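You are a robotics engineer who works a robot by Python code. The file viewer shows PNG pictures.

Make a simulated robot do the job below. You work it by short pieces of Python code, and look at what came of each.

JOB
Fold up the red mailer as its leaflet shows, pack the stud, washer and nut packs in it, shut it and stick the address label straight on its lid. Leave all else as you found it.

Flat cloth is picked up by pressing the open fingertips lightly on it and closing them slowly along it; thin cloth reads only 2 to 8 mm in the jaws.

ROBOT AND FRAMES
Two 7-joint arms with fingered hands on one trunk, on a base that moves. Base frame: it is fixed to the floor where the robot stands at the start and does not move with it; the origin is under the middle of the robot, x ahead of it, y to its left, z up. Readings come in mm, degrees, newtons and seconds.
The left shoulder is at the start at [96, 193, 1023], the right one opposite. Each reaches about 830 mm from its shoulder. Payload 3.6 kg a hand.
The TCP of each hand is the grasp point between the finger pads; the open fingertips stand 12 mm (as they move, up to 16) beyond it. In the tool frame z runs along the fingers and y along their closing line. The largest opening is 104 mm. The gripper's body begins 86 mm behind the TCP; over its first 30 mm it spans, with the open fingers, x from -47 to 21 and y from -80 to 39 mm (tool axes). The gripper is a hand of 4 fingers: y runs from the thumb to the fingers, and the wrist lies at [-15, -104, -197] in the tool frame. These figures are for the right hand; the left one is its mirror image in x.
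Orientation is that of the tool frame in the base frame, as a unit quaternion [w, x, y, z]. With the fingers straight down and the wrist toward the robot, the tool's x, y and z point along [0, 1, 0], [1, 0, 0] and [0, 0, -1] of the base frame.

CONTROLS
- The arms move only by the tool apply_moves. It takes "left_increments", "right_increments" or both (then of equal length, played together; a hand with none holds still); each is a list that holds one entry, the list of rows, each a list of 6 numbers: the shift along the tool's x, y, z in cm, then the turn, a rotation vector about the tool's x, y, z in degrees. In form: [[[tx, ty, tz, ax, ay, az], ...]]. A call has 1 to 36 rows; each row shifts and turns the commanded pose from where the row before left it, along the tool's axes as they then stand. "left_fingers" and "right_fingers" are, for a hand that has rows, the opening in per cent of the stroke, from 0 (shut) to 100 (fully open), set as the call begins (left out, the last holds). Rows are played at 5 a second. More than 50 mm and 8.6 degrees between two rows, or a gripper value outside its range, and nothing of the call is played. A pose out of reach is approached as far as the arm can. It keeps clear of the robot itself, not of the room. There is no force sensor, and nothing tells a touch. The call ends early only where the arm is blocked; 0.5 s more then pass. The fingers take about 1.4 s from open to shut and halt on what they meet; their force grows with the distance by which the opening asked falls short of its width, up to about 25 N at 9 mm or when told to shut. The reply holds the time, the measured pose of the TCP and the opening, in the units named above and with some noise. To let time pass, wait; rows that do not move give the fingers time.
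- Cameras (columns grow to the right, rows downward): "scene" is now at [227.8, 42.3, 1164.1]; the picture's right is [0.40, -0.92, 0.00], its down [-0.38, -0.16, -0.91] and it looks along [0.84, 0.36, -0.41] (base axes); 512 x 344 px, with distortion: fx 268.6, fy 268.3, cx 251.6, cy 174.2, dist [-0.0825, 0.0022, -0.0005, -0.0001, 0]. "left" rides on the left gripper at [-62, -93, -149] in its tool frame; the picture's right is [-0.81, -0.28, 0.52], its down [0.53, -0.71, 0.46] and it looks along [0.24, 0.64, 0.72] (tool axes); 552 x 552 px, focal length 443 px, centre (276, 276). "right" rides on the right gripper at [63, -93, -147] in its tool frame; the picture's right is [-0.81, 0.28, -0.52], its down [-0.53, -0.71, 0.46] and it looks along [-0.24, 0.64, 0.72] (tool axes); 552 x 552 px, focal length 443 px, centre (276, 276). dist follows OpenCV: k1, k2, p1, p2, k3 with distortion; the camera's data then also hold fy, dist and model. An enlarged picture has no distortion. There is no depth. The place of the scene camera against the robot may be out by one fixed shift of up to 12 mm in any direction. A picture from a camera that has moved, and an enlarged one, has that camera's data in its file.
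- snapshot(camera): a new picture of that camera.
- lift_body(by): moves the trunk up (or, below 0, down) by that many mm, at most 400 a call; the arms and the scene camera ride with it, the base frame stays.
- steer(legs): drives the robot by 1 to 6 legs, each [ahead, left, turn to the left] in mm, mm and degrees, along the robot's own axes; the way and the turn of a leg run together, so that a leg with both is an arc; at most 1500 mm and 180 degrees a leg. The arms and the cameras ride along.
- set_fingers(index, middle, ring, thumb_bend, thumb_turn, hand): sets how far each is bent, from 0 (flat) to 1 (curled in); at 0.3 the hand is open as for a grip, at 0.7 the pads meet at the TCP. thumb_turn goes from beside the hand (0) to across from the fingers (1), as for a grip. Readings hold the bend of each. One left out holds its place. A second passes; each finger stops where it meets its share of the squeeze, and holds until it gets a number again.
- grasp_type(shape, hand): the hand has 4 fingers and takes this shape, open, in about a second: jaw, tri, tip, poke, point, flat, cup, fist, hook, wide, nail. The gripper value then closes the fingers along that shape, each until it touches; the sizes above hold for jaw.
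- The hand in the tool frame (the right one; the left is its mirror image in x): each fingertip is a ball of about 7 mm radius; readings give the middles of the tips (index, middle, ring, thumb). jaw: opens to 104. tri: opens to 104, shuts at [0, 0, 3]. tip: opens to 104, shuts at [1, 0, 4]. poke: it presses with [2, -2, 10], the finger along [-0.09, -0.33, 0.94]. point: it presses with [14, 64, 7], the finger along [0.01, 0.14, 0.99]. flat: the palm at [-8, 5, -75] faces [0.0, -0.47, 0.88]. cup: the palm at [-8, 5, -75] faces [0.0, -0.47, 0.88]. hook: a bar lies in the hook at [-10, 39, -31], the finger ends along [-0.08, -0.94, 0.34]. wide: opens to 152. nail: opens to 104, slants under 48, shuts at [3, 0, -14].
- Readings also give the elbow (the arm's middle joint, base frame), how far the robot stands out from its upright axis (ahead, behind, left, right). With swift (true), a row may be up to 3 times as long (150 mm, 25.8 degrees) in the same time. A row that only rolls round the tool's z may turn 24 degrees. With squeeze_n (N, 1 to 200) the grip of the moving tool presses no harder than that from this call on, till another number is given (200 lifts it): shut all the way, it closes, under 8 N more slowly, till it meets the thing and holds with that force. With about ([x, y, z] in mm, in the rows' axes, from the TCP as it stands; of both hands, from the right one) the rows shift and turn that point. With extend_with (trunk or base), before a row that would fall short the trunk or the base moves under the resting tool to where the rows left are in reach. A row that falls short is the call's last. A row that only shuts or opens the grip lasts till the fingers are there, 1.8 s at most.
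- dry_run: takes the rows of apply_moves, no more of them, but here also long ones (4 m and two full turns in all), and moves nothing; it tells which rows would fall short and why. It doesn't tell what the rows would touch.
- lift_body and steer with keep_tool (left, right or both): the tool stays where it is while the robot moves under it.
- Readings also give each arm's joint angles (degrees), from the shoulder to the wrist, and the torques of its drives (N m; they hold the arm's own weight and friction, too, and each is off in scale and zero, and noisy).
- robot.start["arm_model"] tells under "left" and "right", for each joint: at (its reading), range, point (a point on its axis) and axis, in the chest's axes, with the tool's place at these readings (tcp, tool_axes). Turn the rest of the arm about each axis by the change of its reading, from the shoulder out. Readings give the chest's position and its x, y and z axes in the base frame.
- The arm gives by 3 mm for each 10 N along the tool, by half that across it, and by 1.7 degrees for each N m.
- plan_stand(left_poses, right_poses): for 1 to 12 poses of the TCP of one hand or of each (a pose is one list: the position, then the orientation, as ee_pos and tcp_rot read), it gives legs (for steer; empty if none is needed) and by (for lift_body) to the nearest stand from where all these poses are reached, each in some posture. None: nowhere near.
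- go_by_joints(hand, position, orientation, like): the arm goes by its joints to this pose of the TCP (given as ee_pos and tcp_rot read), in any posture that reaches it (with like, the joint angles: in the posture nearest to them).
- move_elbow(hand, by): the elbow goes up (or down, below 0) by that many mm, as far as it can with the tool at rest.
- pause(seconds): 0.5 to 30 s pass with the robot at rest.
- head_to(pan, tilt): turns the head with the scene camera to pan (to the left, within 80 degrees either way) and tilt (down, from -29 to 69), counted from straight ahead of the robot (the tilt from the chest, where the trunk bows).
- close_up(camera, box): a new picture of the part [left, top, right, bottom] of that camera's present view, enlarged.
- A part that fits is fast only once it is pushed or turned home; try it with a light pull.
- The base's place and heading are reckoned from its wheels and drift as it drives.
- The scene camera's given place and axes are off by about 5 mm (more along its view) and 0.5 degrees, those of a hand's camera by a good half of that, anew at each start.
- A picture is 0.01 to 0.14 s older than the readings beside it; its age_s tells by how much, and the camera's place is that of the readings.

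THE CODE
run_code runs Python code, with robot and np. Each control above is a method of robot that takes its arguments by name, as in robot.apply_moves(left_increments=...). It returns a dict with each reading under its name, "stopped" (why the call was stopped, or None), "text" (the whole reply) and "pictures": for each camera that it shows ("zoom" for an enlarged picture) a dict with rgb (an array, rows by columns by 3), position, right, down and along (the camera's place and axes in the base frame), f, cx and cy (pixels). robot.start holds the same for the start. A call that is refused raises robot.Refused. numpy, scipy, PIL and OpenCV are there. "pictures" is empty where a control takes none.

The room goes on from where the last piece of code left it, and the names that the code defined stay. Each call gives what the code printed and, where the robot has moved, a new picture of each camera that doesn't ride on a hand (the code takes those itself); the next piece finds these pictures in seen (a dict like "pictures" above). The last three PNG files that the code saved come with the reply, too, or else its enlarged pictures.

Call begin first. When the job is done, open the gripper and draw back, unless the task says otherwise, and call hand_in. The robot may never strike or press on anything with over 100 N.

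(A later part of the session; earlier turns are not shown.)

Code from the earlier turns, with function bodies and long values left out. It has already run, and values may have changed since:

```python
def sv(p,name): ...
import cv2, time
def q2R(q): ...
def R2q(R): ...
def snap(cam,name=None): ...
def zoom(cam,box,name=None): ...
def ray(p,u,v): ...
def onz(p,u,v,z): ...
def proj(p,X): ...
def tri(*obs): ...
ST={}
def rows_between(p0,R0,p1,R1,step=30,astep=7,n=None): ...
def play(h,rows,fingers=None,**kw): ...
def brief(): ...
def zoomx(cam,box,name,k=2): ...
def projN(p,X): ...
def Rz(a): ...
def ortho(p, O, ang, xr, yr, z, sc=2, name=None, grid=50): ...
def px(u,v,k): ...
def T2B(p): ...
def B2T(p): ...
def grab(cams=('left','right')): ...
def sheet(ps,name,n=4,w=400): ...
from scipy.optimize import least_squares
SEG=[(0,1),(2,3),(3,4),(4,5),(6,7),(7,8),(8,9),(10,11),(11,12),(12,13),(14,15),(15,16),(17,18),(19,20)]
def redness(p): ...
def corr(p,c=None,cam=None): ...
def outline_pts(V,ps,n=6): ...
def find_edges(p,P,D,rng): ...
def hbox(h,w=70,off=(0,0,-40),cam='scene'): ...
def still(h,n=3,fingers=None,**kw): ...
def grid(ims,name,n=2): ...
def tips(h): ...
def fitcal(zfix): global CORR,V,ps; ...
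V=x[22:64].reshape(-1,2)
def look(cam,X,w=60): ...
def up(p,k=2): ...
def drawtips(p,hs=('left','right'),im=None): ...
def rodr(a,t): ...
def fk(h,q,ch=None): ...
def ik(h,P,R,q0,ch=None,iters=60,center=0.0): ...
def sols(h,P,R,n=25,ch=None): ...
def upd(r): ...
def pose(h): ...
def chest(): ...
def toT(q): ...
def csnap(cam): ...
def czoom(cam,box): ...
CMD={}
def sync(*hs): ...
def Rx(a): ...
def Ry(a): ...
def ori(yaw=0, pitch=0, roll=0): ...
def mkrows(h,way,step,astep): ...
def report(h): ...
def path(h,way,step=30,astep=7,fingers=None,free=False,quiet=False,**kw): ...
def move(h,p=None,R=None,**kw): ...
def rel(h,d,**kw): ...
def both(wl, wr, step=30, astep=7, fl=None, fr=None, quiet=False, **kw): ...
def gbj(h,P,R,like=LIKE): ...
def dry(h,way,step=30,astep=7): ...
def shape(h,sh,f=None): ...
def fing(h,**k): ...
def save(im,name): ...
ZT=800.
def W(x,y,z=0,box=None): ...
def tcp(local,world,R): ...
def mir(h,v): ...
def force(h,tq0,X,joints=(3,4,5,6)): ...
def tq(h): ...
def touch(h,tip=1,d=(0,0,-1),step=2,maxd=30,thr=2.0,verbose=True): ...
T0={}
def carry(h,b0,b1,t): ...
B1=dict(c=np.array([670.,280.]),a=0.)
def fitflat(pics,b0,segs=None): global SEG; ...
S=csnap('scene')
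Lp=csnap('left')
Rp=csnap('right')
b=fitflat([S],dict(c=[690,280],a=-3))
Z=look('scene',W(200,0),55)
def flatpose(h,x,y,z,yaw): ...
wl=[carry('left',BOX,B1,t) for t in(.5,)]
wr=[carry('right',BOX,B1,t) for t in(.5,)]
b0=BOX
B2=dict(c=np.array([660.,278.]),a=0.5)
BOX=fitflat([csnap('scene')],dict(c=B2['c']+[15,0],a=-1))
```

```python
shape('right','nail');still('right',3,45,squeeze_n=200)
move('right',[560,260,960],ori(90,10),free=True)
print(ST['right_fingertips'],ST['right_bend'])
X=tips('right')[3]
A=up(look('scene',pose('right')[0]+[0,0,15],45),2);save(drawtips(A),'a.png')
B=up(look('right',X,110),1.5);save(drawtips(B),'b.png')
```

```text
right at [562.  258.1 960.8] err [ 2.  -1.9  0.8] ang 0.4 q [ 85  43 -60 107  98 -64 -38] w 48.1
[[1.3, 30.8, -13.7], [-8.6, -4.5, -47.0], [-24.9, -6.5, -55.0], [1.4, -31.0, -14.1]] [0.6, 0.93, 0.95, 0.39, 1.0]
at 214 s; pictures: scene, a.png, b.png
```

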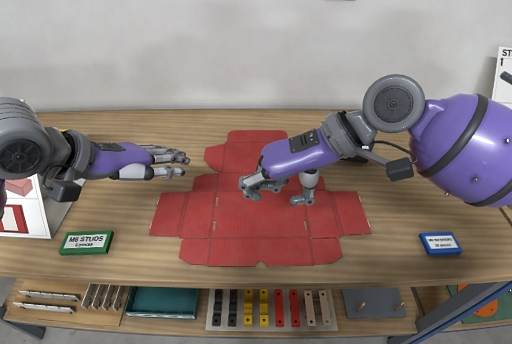

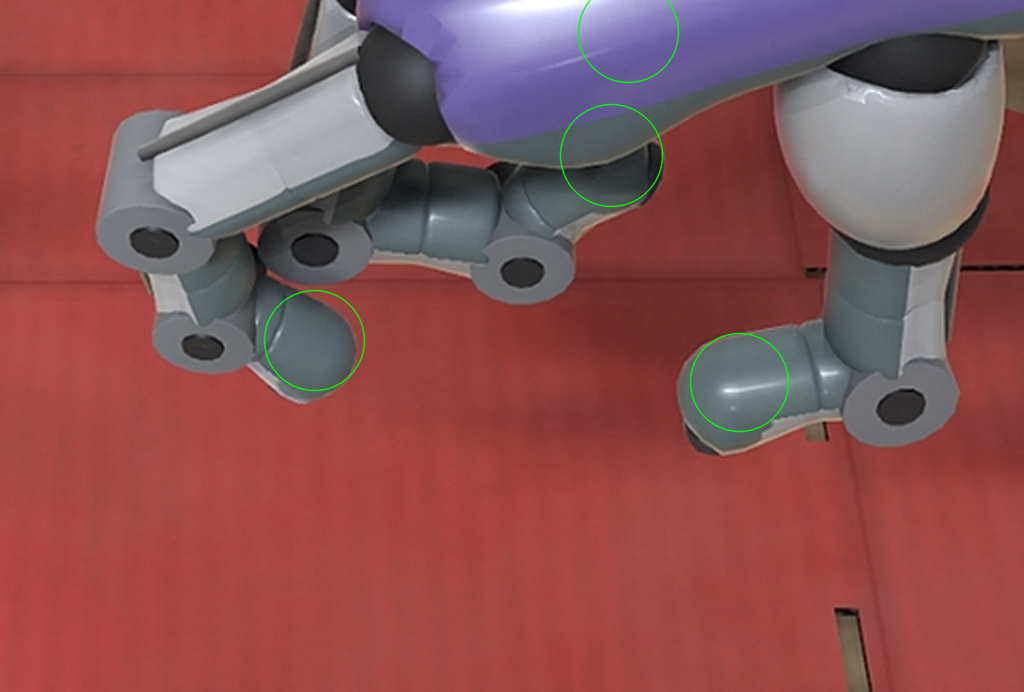

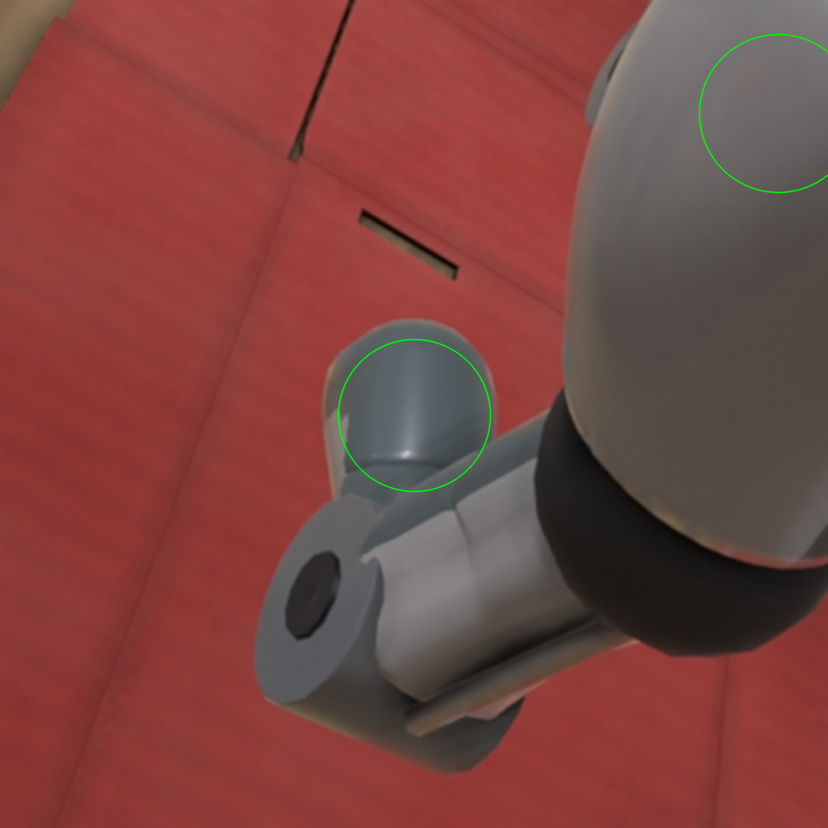

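```python
dry('right',[([600,280,1020],ori(90,0,42))])
move('right',[600,280,1020],ori(90,0,42),free=True)
def toolortho(p,h,x=0,yr=(-130,130),zr=(-150,30),sc=4,name=None):
    P,R=pose(h);ys=np.arange(yr[1],yr[0],-1/sc);zs=np.arange(zr[0],zr[1],1/sc)
    ZZ,YY=np.meshgrid(zs,ys,indexing='ij');X=np.stack([0*YY+x,YY,ZZ],-1)@R.T+P
    u,v=projN(p,X);im=np.ascontiguousarray(cv2.remap(p['rgb'],u.astype(np.float32),v.astype(np.float32),cv2.INTER_CUBIC));ov=im.copy()
    for z in range(int(np.ceil(zr[0]/10)*10),zr[1],10):
        r_=int((z-zr[0])*sc);cv2.line(ov,(0,r_),(im.shape[1],r_),(0,255,255),1)
        for i in(im,ov):cv2.putText(i,str(z),(2,r_-2),0,.4,(255,255,0),1)
    for y in range(int(np.ceil(yr[0]/10)*10),yr[1],10):
        c_=int((yr[1]-y)*sc);cv2.line(ov,(c_,0),(c_,im.shape[0]),(0,255,255),1)
        for i in(im,ov):cv2.putText(i,str(y),(c_+2,12),0,.4,(255,255,0),1)
    im=cv2.addWeighted(im,.7,ov,.3,0)
    for t in ST[h+'_fingertips']: cv2.circle(im,(int((yr[1]-t[1])*sc),int((t[2]-zr[0])*sc)),7*sc,(0,255,0),1)
    if name: save(im,name)
    return im
P,R=pose('right')
A=look('scene',P+R@[0,-8,-25],45);toolortho(A,'right',0,(-70,60),(-65,15),8,'a.png')
A=look('scene',P+R@[0,-40,-100],150);toolortho(A,'right',0,(-170,90),(-240,20),4,'b.png')
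```

```text
every row is in reach
right fingertips at the last pose, as now bent (base frame): [[512.0, 454.0, 1031.0], [549.0, 428.0, 1048.0], [566.0, 429.0, 1044.0], [527.0, 394.0, 1031.0]]
right at [ 600.8  279.9 1018.4] err [ 0.8 -0.1 -1.6] ang 0.4 q [ 103   13  -65   46  120 -104  -36] w 48.1
at 216 s; pictures: scene, a.png, b.png
```

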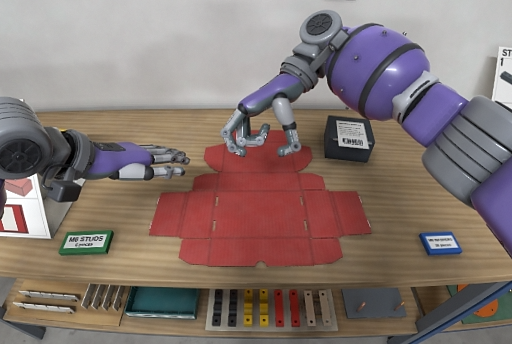

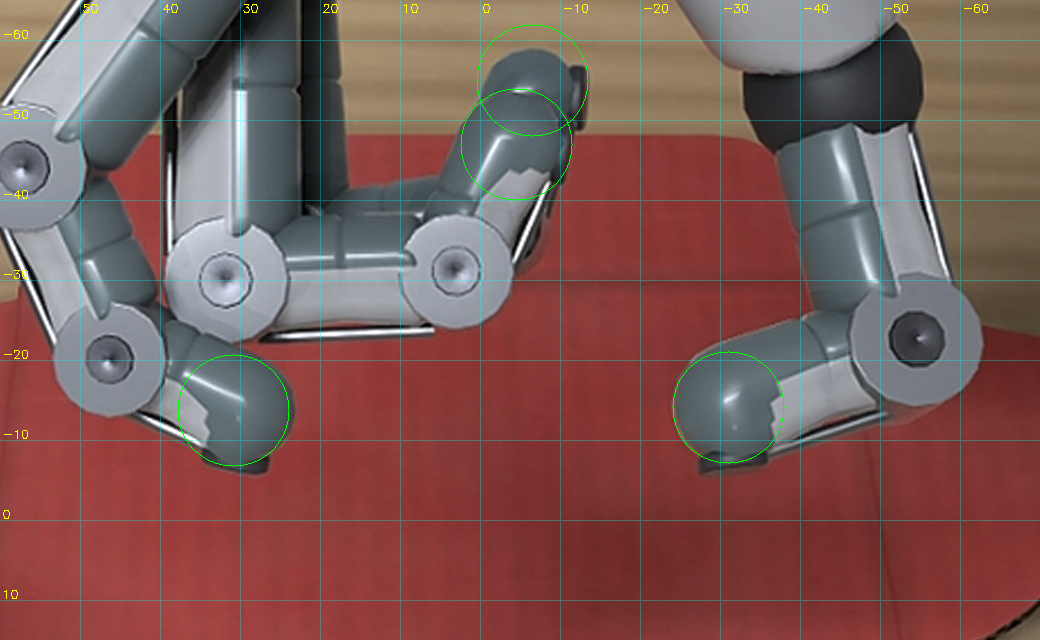

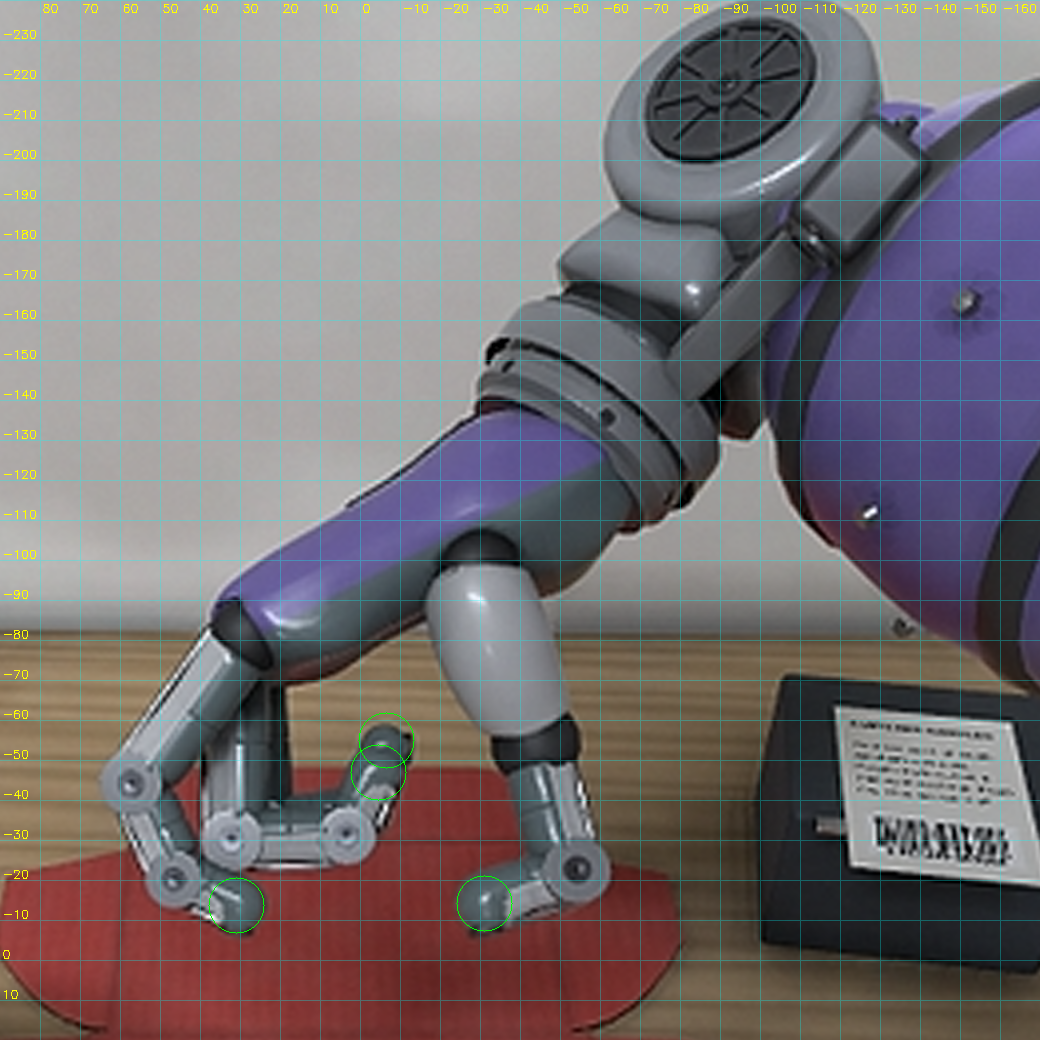

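```python
# folding model
TK=3.0
def poly(*p): return np.array(p,float)
PAN={'base':(None,None,None,poly((-66.5,-108),(-66.5,108),(66.5,108),(66.5,-108))),
 'front':('base',(-66.5,0),(0,1),poly((-66.5,-105),(-131,-105),(-131,-11),(-121,0),(-131,11),(-131,105),(-66.5,105))),
 'back':('base',(66.5,0),(0,-1),poly((66.5,-105),(131,-105),(131,105),(66.5,105))),
 'lid':('back',(131,0),(0,-1),poly((131,-97.5),(261,-97.5),(261,97.5),(131,97.5))),
 'tuck':('lid',(261,0),(0,-1),poly((261,-92),(300,-92),(313,-86),(319,-72),(319,72),(313,86),(300,92),(261,92)))}
for sg,n in((1,'L'),(-1,'R')):
    m=np.array([1,sg])
    PAN['eF'+n]=('front',(0,105*sg),(sg,0),poly((-69.5,105),(-129.5,105),(-127,142),(-114,167),(-73,167),(-70,164))*m)
    PAN['eB'+n]=('back',(0,105*sg),(sg,0),poly((69.5,105),(129.5,105),(127,142),(114,167),(73,167),(70,164))*m)
    PAN['s'+n]=('base',(0,108*sg),(sg,0),poly((-67.5,108),(-67.5,173.5),(67.5,173.5),(67.5,108))*m)
    PAN['p'+n]=('s'+n,(0,173.5*sg),(sg,0),poly((-63.5,173.5),(-63.5,180),(63.5,180),(63.5,173.5))*m)
    PAN['i'+n]=('p'+n,(0,180*sg),(sg,0),poly((-63.5,180),(-61,243),(61,243),(63.5,180))*m)
    PAN['w'+n]=('lid',(0,97.5*sg),(sg,0),poly((134,97.5),(137,110),(146,123),(164,139),(188,152.7),(234.5,152.7),(254,97.5))*m)
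ANG={k:0. for k in PAN}
def frames(ang=None,box=None):
    ang={**ANG,**(ang or {})};b=box or BOX
    F={'base':(Rz(b['a']),np.array([*b['c'],ZT+TK/2]))}
    for k,(par,pt,ax,_) in PAN.items():
        if par is None: continue
        R,t=F[par];Ri=rodr(np.array([*ax,0.]),np.radians(ang[k]));p=np.array([*pt,0.])
        F[k]=(R@Ri,R@(p-Ri@p)+t)
    return F
def PP(k,x,y,n=0,ang=None,box=None):
    R,t=frames(ang,box)[k];return R@np.array([x,y,n],float)+t
def overlay(p,ang=None,box=None,im=None,col=(0,255,255),only=None):
    im=p['rgb'].copy() if im is None else im;F=frames(ang,box)
    for k,(_,_,_,pl) in PAN.items():
        if only and k not in only: continue
        R,t=F[k];X=np.c_[pl,np.zeros(len(pl))]@R.T+t
        X=np.concatenate([np.linspace(X[i],X[(i+1)%len(X)],5,endpoint=False) for i in range(len(X))])
        u,v=projN(p,X);ok=(np.abs(u)<4000)&(np.abs(v)<4000)
        for i in range(len(X)):
            j=(i+1)%len(X)
            if ok[i] and ok[j]: cv2.line(im,(int(u[i]*8),int(v[i]*8)),(int(u[j]*8),int(v[j]*8)),col,1,cv2.LINE_AA,3)
    return im
print([ (k,PP(k,*PAN[k][3].mean(0),ang={k:90}).round(0)) for k in('front','back','sL','sR','eFL','eFR')])
move('right',[520,170,950],ori(15),free=True)
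fing('right',index=1.0);print(ST['right_fingertips'])
shape('left','point');still('left',2);print(ST['left_fingertips'])
TPT=np.array([13.7,63.5,0.9])
def pt(h,X,R,loc=None): return tcp(mir(h,TPT) if loc is None else loc,X,R),R
Rl=ori(-80,15)
path('left',[pt('left',W(35,50,70),Rl),pt('left',W(35,50,17),Rl)],free=True)
T0['left']=touch('left',tip=0,thr=7)
```

```text
[('front', array([595., 279., 846.])), ('back', array([728., 278., 834.])), ('sL', array([662., 387., 834.])), ('sR', array([661., 171., 834.])), ('eFL', array([565., 384., 838.])), ('eFR', array([564., 174., 838.]))]
right at [519.4 171.2 949.7] err [-0.6  1.2 -0.3] ang 0.2 q [ 92  58 -76 142  43 -81  68] w 48.1
[[5.9, 0.3, -29.4], [-8.6, -4.5, -47.0], [-24.9, -6.5, -55.0], [1.4, -31.0, -14.1]]
[[-12.7, 63.3, 0.0], [9.2, -6.9, -58.2], [25.7, -10.2, -63.2], [-17.7, 31.1, -27.2]]
left at [699.8 392.7 799.7] err [ 0.3  1.1 -1.7] ang 0.2 q [ 72  23 -39  53  93 -69 -79] w 96.0
2 tip [698.4 331.  813.4] F [-0.   0.5  0. ] defl [0. 0. 0.]
4 tip [696.9 330.1 811.6] F [-0.2  0.1 -0.1] defl [0. 0. 0.]
6 tip [696.6 330.2 809.4] F [-0.1  0.2  0.3] defl [0. 0. 0.]
8 tip [696.1 331.7 807.8] F [1.  0.7 1.8] defl [-0.7 -1.   0.5]
10 tip [695.7 331.4 807.3] F [1.  0.7 3.4] defl [-0.7 -1.   0.5]
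12 tip [696.3 331.  808.1] F [1.  0.8 5. ] defl [-1.1  0.1 -0.6]
14 tip [696.6 331.2 807.1] F [0.8 1.1 7.4] defl [-2.1  0.4 -0.1]
at 229 s; pictures: scene
```

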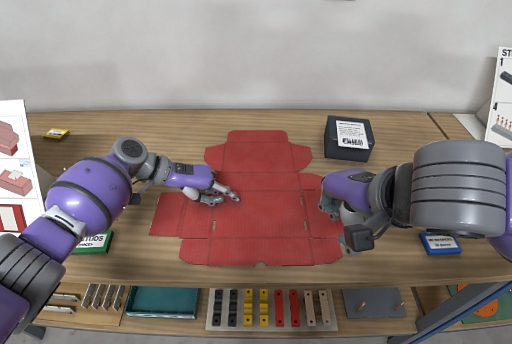

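```python
NAIL=np.array([1.4,-27.5,-6.])
Rr=ori(10,6)
dry('right',[pt('right',W(-142,-45,10),Rr,NAIL)])
path('right',[pt('right',W(-142,-45,60),Rr,NAIL),pt('right',W(-142,-45,8),Rr,NAIL)],free=True)
T0['right']=touch('right',tip=3,thr=2.5,step=1.5)
B=up(look('right',tips('right')[3],130),1.5);save(B,'b.png')
C=up(look('left',tips('right')[3],60),1.5);save(C,'c.png')
```

```text
every row is in reach
right fingertips at the last pose, as now bent (base frame): [[457.0, 367.0, 864.0], [466.0, 356.0, 853.0], [469.0, 339.0, 861.0], [441.0, 355.0, 818.0]]
right at [545.4 237.7 803.8] err [-1.9  0.1 -1.1] ang 0.2 q [ 76  40 -90 123   8 -75  81] w 35.9
1.5 tip [514.  233.2 812.9] F [-0.2 -0.2  0.4] defl [0. 0. 0.]
3.0 tip [514.5 232.7 811.6] F [ 0.6  0.4 -0.9] defl [0. 0. 0.]
4.5 tip [514.6 234.3 811.3] F [-0.  -0.1  0.3] defl [0. 0. 0.]
6.0 tip [514.9 233.6 811.1] F [-0.7 -0.6  1.1] defl [0. 0. 0.]
7.5 tip [514.9 234.8 807.8] F [-1.  -0.8  1.5] defl [0. 0. 0.]
9.0 tip [514.5 234.9 807.6] F [1.4 0.2 0.8] defl [0. 0. 0.]
10.5 tip [514.6 235.  807.4] F [-0.2 -0.1  6. ] defl [0. 0. 0.]
at 235 s; pictures: scene, b.png, c.png
```

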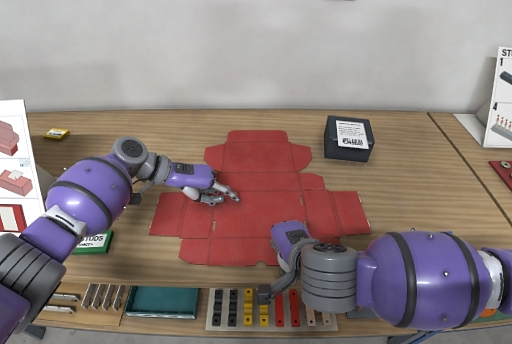

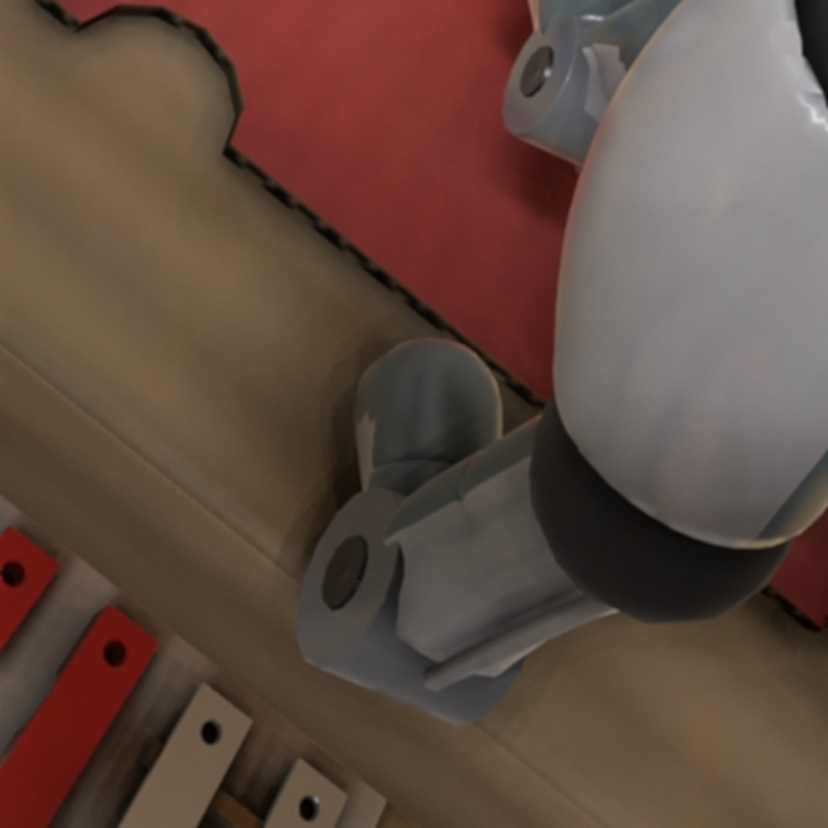

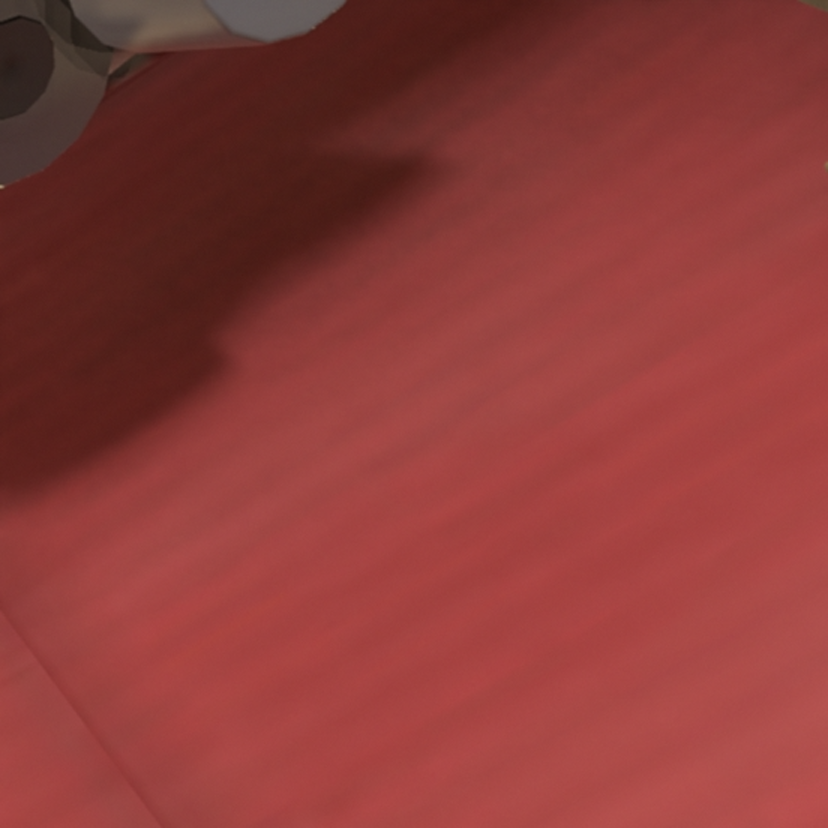

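```python
rel('right',[0,0,1],quiet=True)
ims=[]
for i in range(7):
    rel('right',[3,0,0],quiet=True)
    X=tips('right')[3];F=force('right',T0['right'],X);print(i,X,F,ST['right_fingertips'][3])
    if i>=1: ims.append(look('right',X,110)['rgb'])
    if F[0]<-9: break
grid(ims,'a.png',3)
```

```text
0 [516.7 232.7 808.1] [-1.8 -0.5  5.4] [1.4, -31.0, -14.1]
1 [520.2 234.6 807.7] [-2.2 -0.6  5.7] [1.4, -31.0, -14.1]
2 [522.7 235.1 807.8] [-2.8 -1.   5.3] [1.4, -31.0, -14.1]
3 [522.6 232.3 808.2] [-4.6 -1.2  7.8] [0.9, -32.4, -14.3]
4 [524.9 234.5 808.5] [-7.2 -2.2  8.9] [0.9, -32.4, -14.3]
5 [527.7 235.4 807.9] [-8.3 -2.4  8.7] [1.9, -32.9, -14.1]
6 [529.9 234.1 807.7] [-8.4 -2.5  9.1] [1.9, -32.9, -14.1]
at 240 s; pictures: scene, a.png
```

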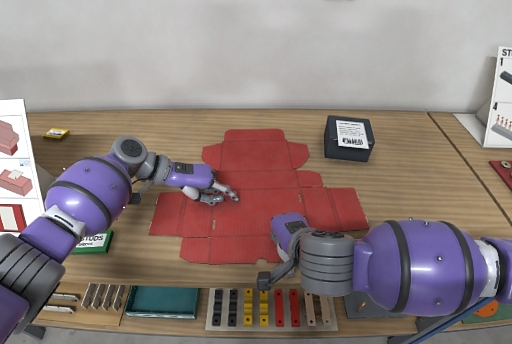

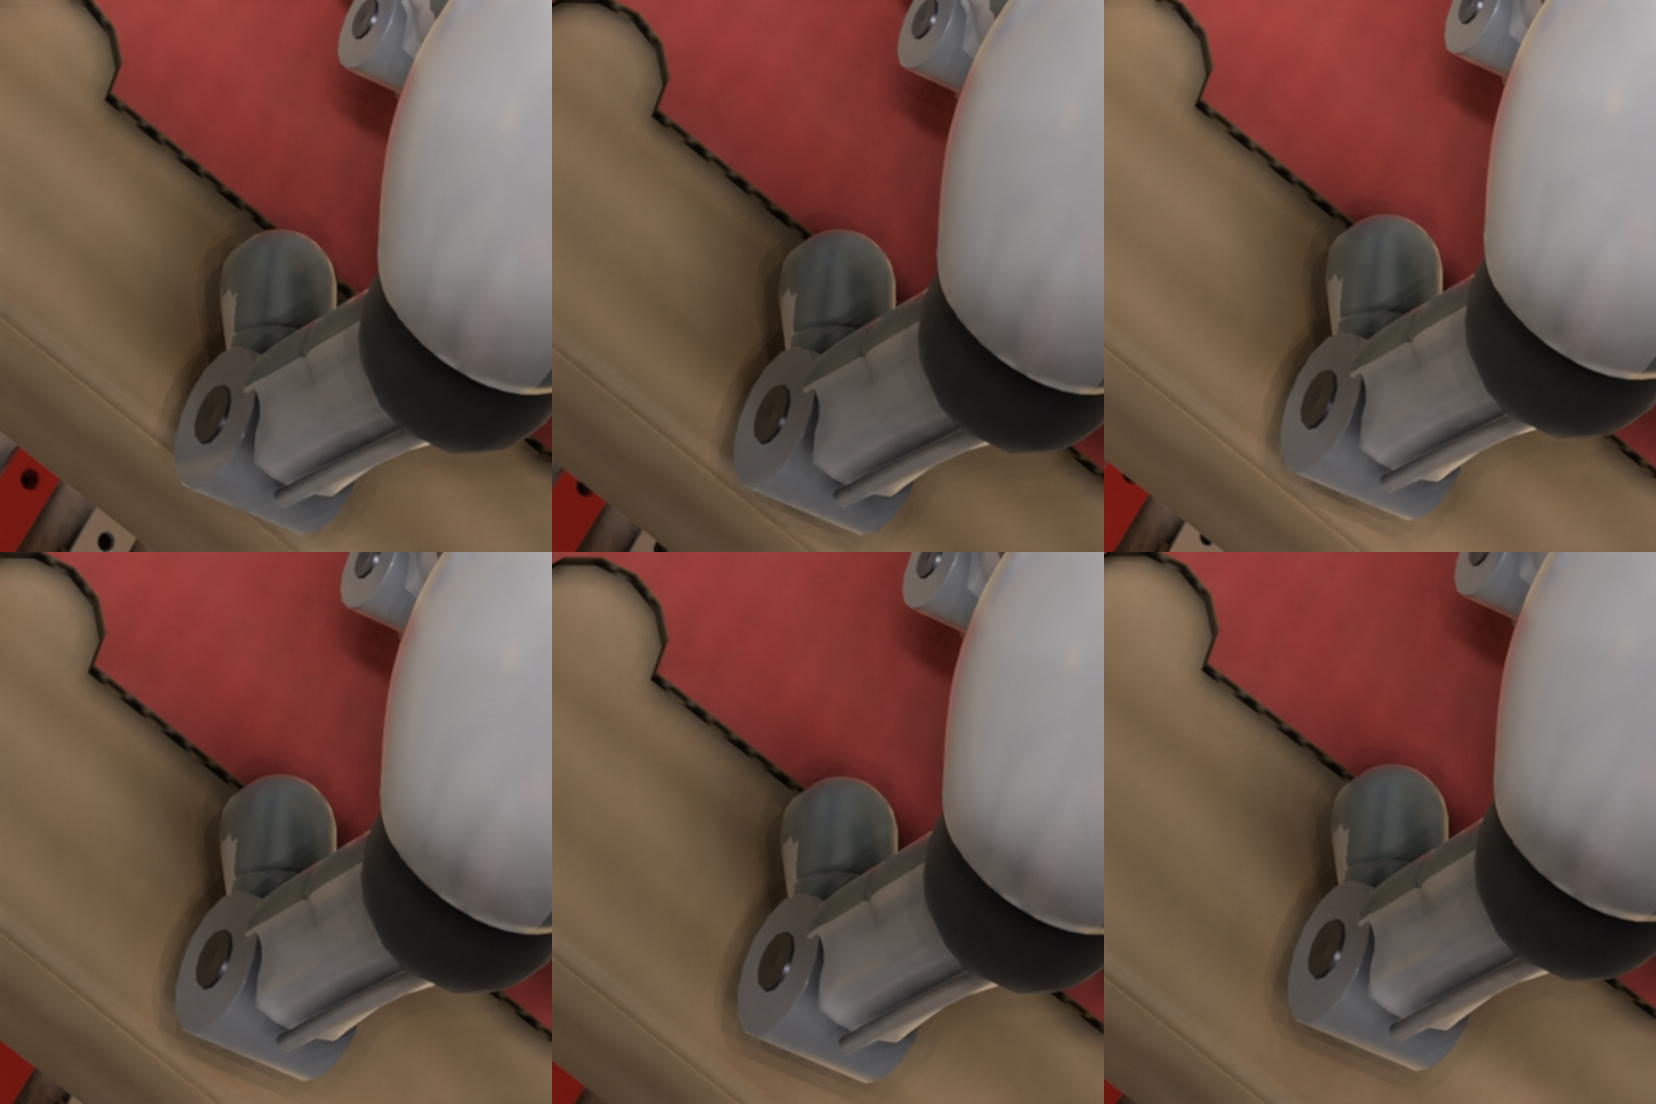

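```python
ims=[]
for i in range(6):
    rel('right',[0.5,0,2.5],quiet=True)
    X=tips('right')[3];F=force('right',T0['right'],X);print(i,X,F,ST['right_fingertips'][3])
    ims.append(look('right',X,110)['rgb'])
grid(ims,'a.png',3)
```

```text
0 [531.3 232.8 809. ] [-7.2 -2.9  3.6] [1.9, -32.9, -14.1]
1 [532.9 231.9 808.6] [-4.7 -1.6 -0.3] [1.0, -33.0, -13.4]
2 [533.4 230.6 811.3] [-2.9 -1.2 -1.5] [1.0, -33.0, -13.4]
3 [533.7 229.9 811.7] [-3.9 -2.2 -1.1] [-0.6, -33.6, -12.7]
4 [533.8 229.4 814.9] [-4.5 -2.7 -1.7] [-0.6, -33.6, -12.7]
5 [535.9 229.9 818. ] [-4.8 -2.3 -1.6] [-0.6, -33.6, -12.7]
at 243 s; pictures: scene, a.png
```

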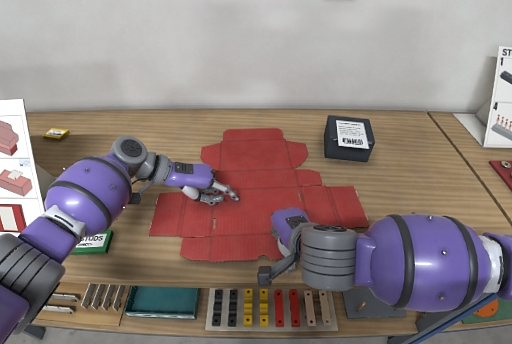

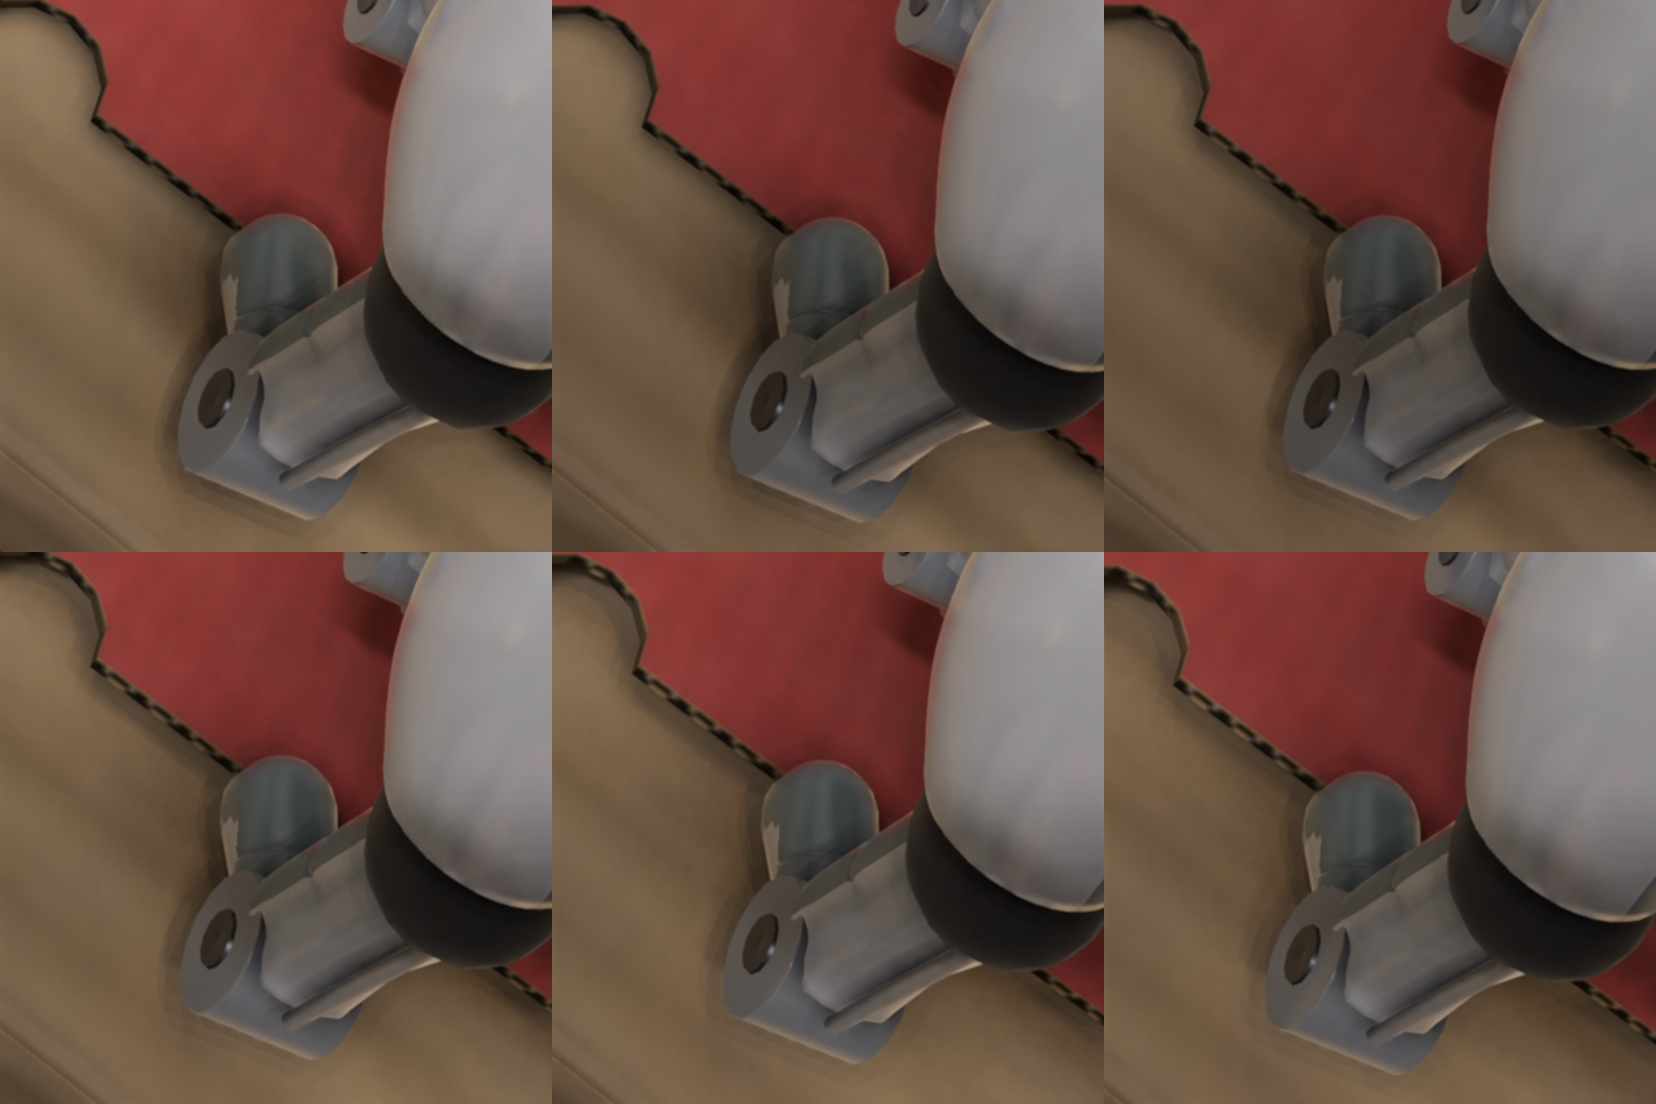

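```python
ims=[];th=9.
for th2 in(18,27,36,45,54,63):
    d=64*np.array([np.cos(np.radians(th))-np.cos(np.radians(th2)),0,np.sin(np.radians(th2))-np.sin(np.radians(th))]);th=th2
    rel('right',Rz(4)@d,quiet=True,step=4)
    X=tips('right')[3];F=force('right',T0['right'],X);print(th,X,F,ST['right_fingertips'][3])
    ims.append(csnap('right')['rgb'])
grid(ims,'a.png',3);save(csnap('left'),'b.png')
```

```text
18 [536.  229.9 825. ] [-4.6 -2.5 -2.3] [-0.6, -33.6, -12.7]
27 [539.5 229.7 835.1] [-6.1 -3.6 -2.2] [0.2, -34.0, -13.0]
36 [544.9 228.7 844.2] [-7.4 -4.2 -1.4] [-1.3, -33.9, -12.4]
45 [548.6 229.4 851.4] [-8.9 -5.4  0.1] [-0.9, -35.1, -13.1]
54 [559.1 232.1 860. ] [-6.5 -4.1 -0.7] [-1.1, -33.3, -12.7]
63 [568.7 232.7 864.5] [-5.  -3.7 -0.8] [-1.1, -33.3, -12.7]
at 249 s; pictures: scene, a.png, b.png
```

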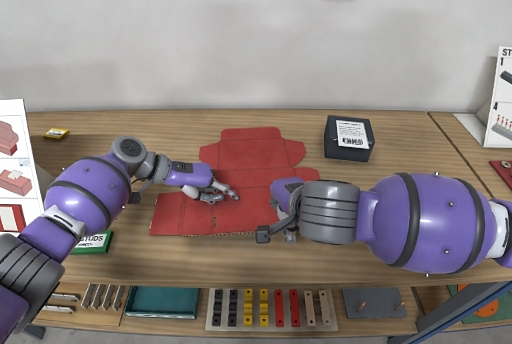

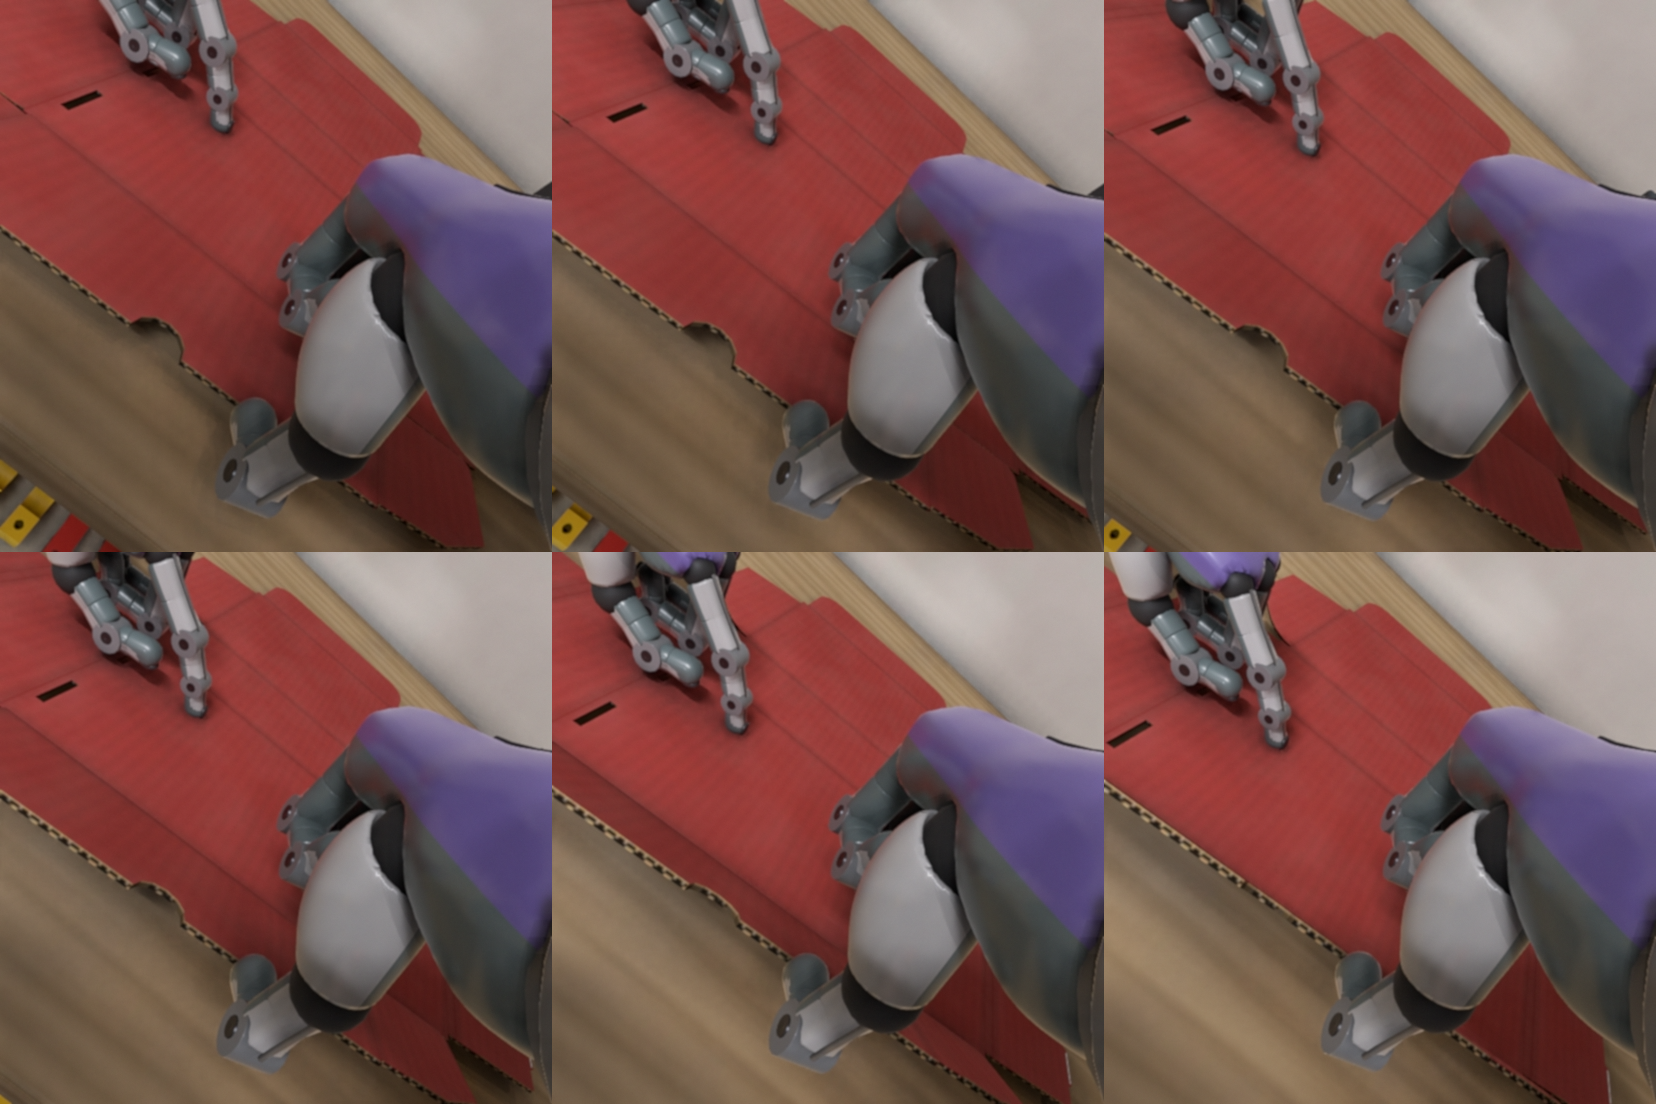

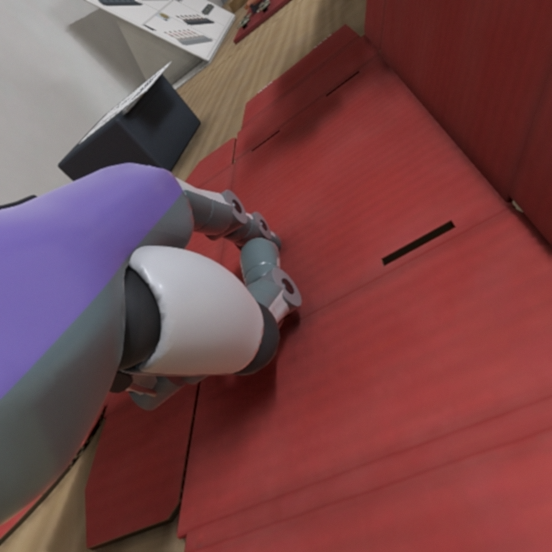

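```python
rel('right',[-35,0,5],step=5)
move('right',[500,120,900],ori(25))
SEGSIDE=[(6,7),(7,8),(8,9),(14,15),(15,16),(17,18),(19,20)]
S=csnap('scene');BOX=fitflat([S],dict(c=[667,279],a=5),SEGSIDE)
A=up(look('scene',W(-40,40,20),95));save(overlay(A,dict(front=30)),'a.png')
save(overlay(up(csnap('right'),1.5),dict(front=30)),'b.png')
```

```text
right at [568.9 238.9 862.5] err [-0.7 -1.2  1. ] ang 0.2 q [ 83  41 -85 126  19 -80  78] w 35.9
right at [500.5 119.7 899.2] err [ 0.5 -0.3 -0.8] ang 0.4 q [ 87  74 -84 141  40 -57  53] w 35.9
fit [674.  279.9   3.9] 73 0.28
at 253 s; pictures: scene, a.png, b.png
```

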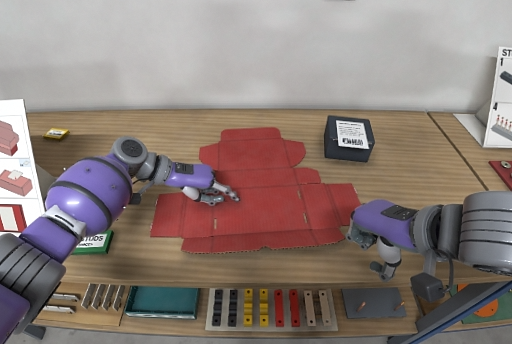

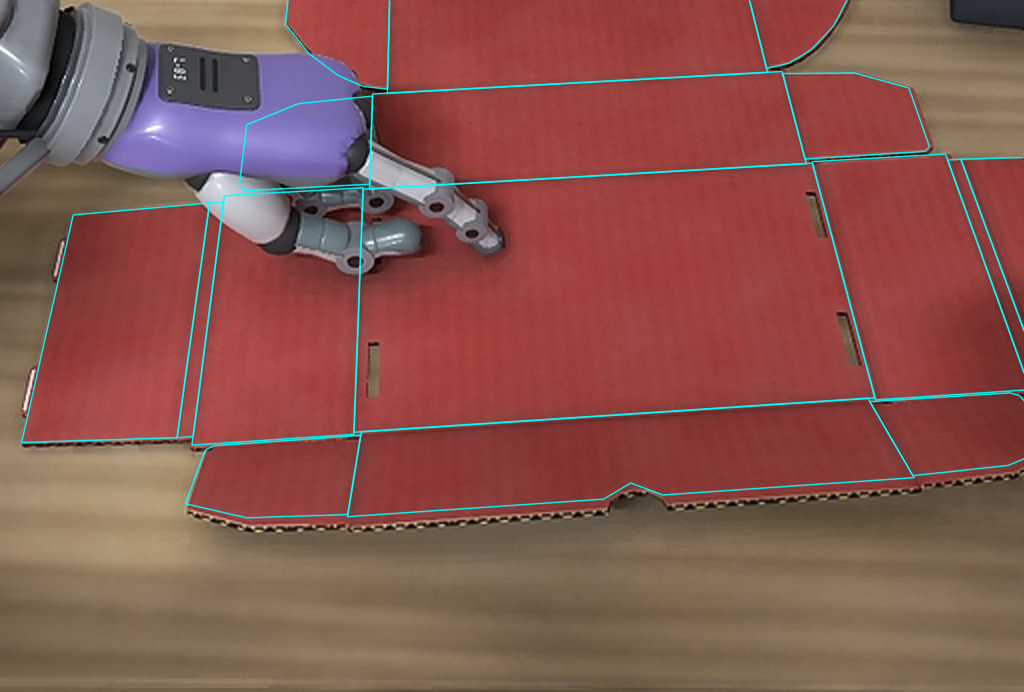

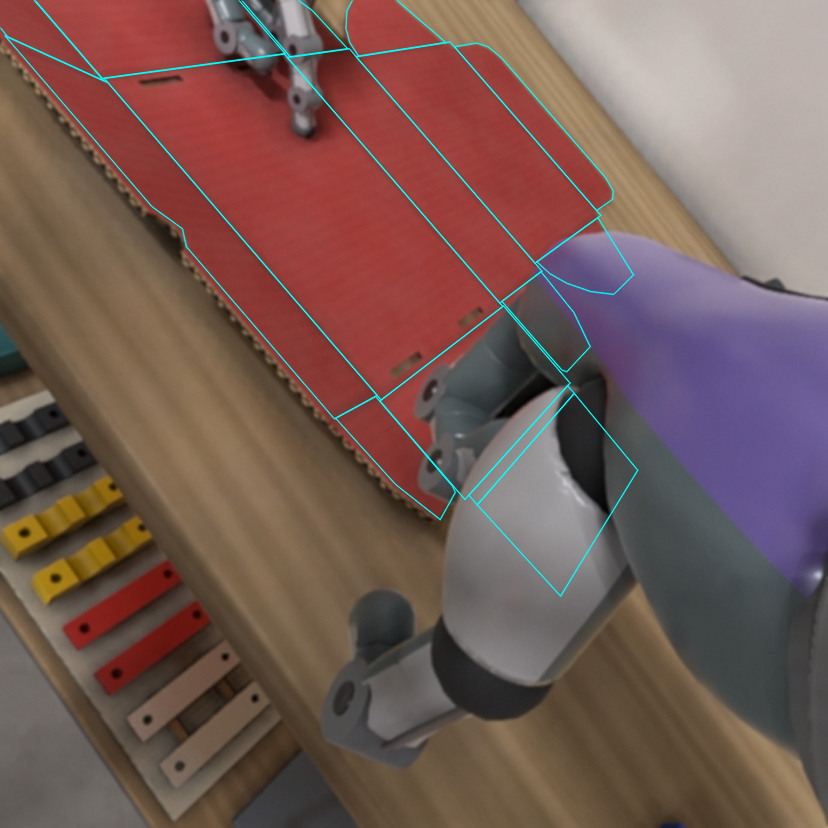

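```python
THB=np.array([1.0,-31.5,-14.])
def arcF(th,r=52,y=-30,n=-9.5): return PP('front',-66.5-r,y,n,ang=dict(front=th))
Rr=ori(14,4)
p0=arcF(20,54);print(p0)
path('right',[pt('right',p0+[-30,0,40],Rr,THB),pt('right',p0+[-30,0,1],Rr,THB)],free=True)
path('right',[pt('right',p0+[0,0,1],Rr,THB)]+[pt('right',arcF(t,54 if t<50 else 51),Rr,THB) for t in range(30,129,7)],step=5)
print(tips('right')[3],arcF(128,51))
save(overlay(up(csnap('left'),1.5),dict(front=128)),'a.png')
path('right',[pt('right',arcF(t,51),Rr,THB) for t in range(121,70,-7)],step=5)
move('right',[500,120,920],ori(25))
S=csnap('scene');BOX=fitflat([S],BOX,SEGSIDE)
A=up(look('scene',W(-40,40,20),95));save(overlay(A,dict(front=90)),'b.png')
save(overlay(up(csnap('left'),1.5),dict(front=90)),'c.png')
```

```text
[555.8 241.9 811. ]
right at [558.1 248.2 800.3] err [ 0.6 -0.6  0. ] ang 0.2 q [ 78  39 -90 119  13 -71  77] w 35.9
right at [665.4 255.1 839.2] err [0.1 1.1 3.4] ang 0.2 q [ 88  33 -85 101  29 -63  65] w 36.3
[633.1 248.3 851.4] [633.6 247.2 847.5]
right at [617.2 251.8 835.7] err [0.6 1.  0.4] ang 0.2 q [ 86  36 -86 112  24 -68  70] w 35.4
right at [500.8 120.3 921.6] err [0.8 0.3 1.6] ang 0.2 q [ 92  74 -83 143  44 -60  53] w 35.4
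fit [683.7 278.1   8.9] 76 0.27
at 268 s; pictures: scene, a.png, b.png, c.png
```

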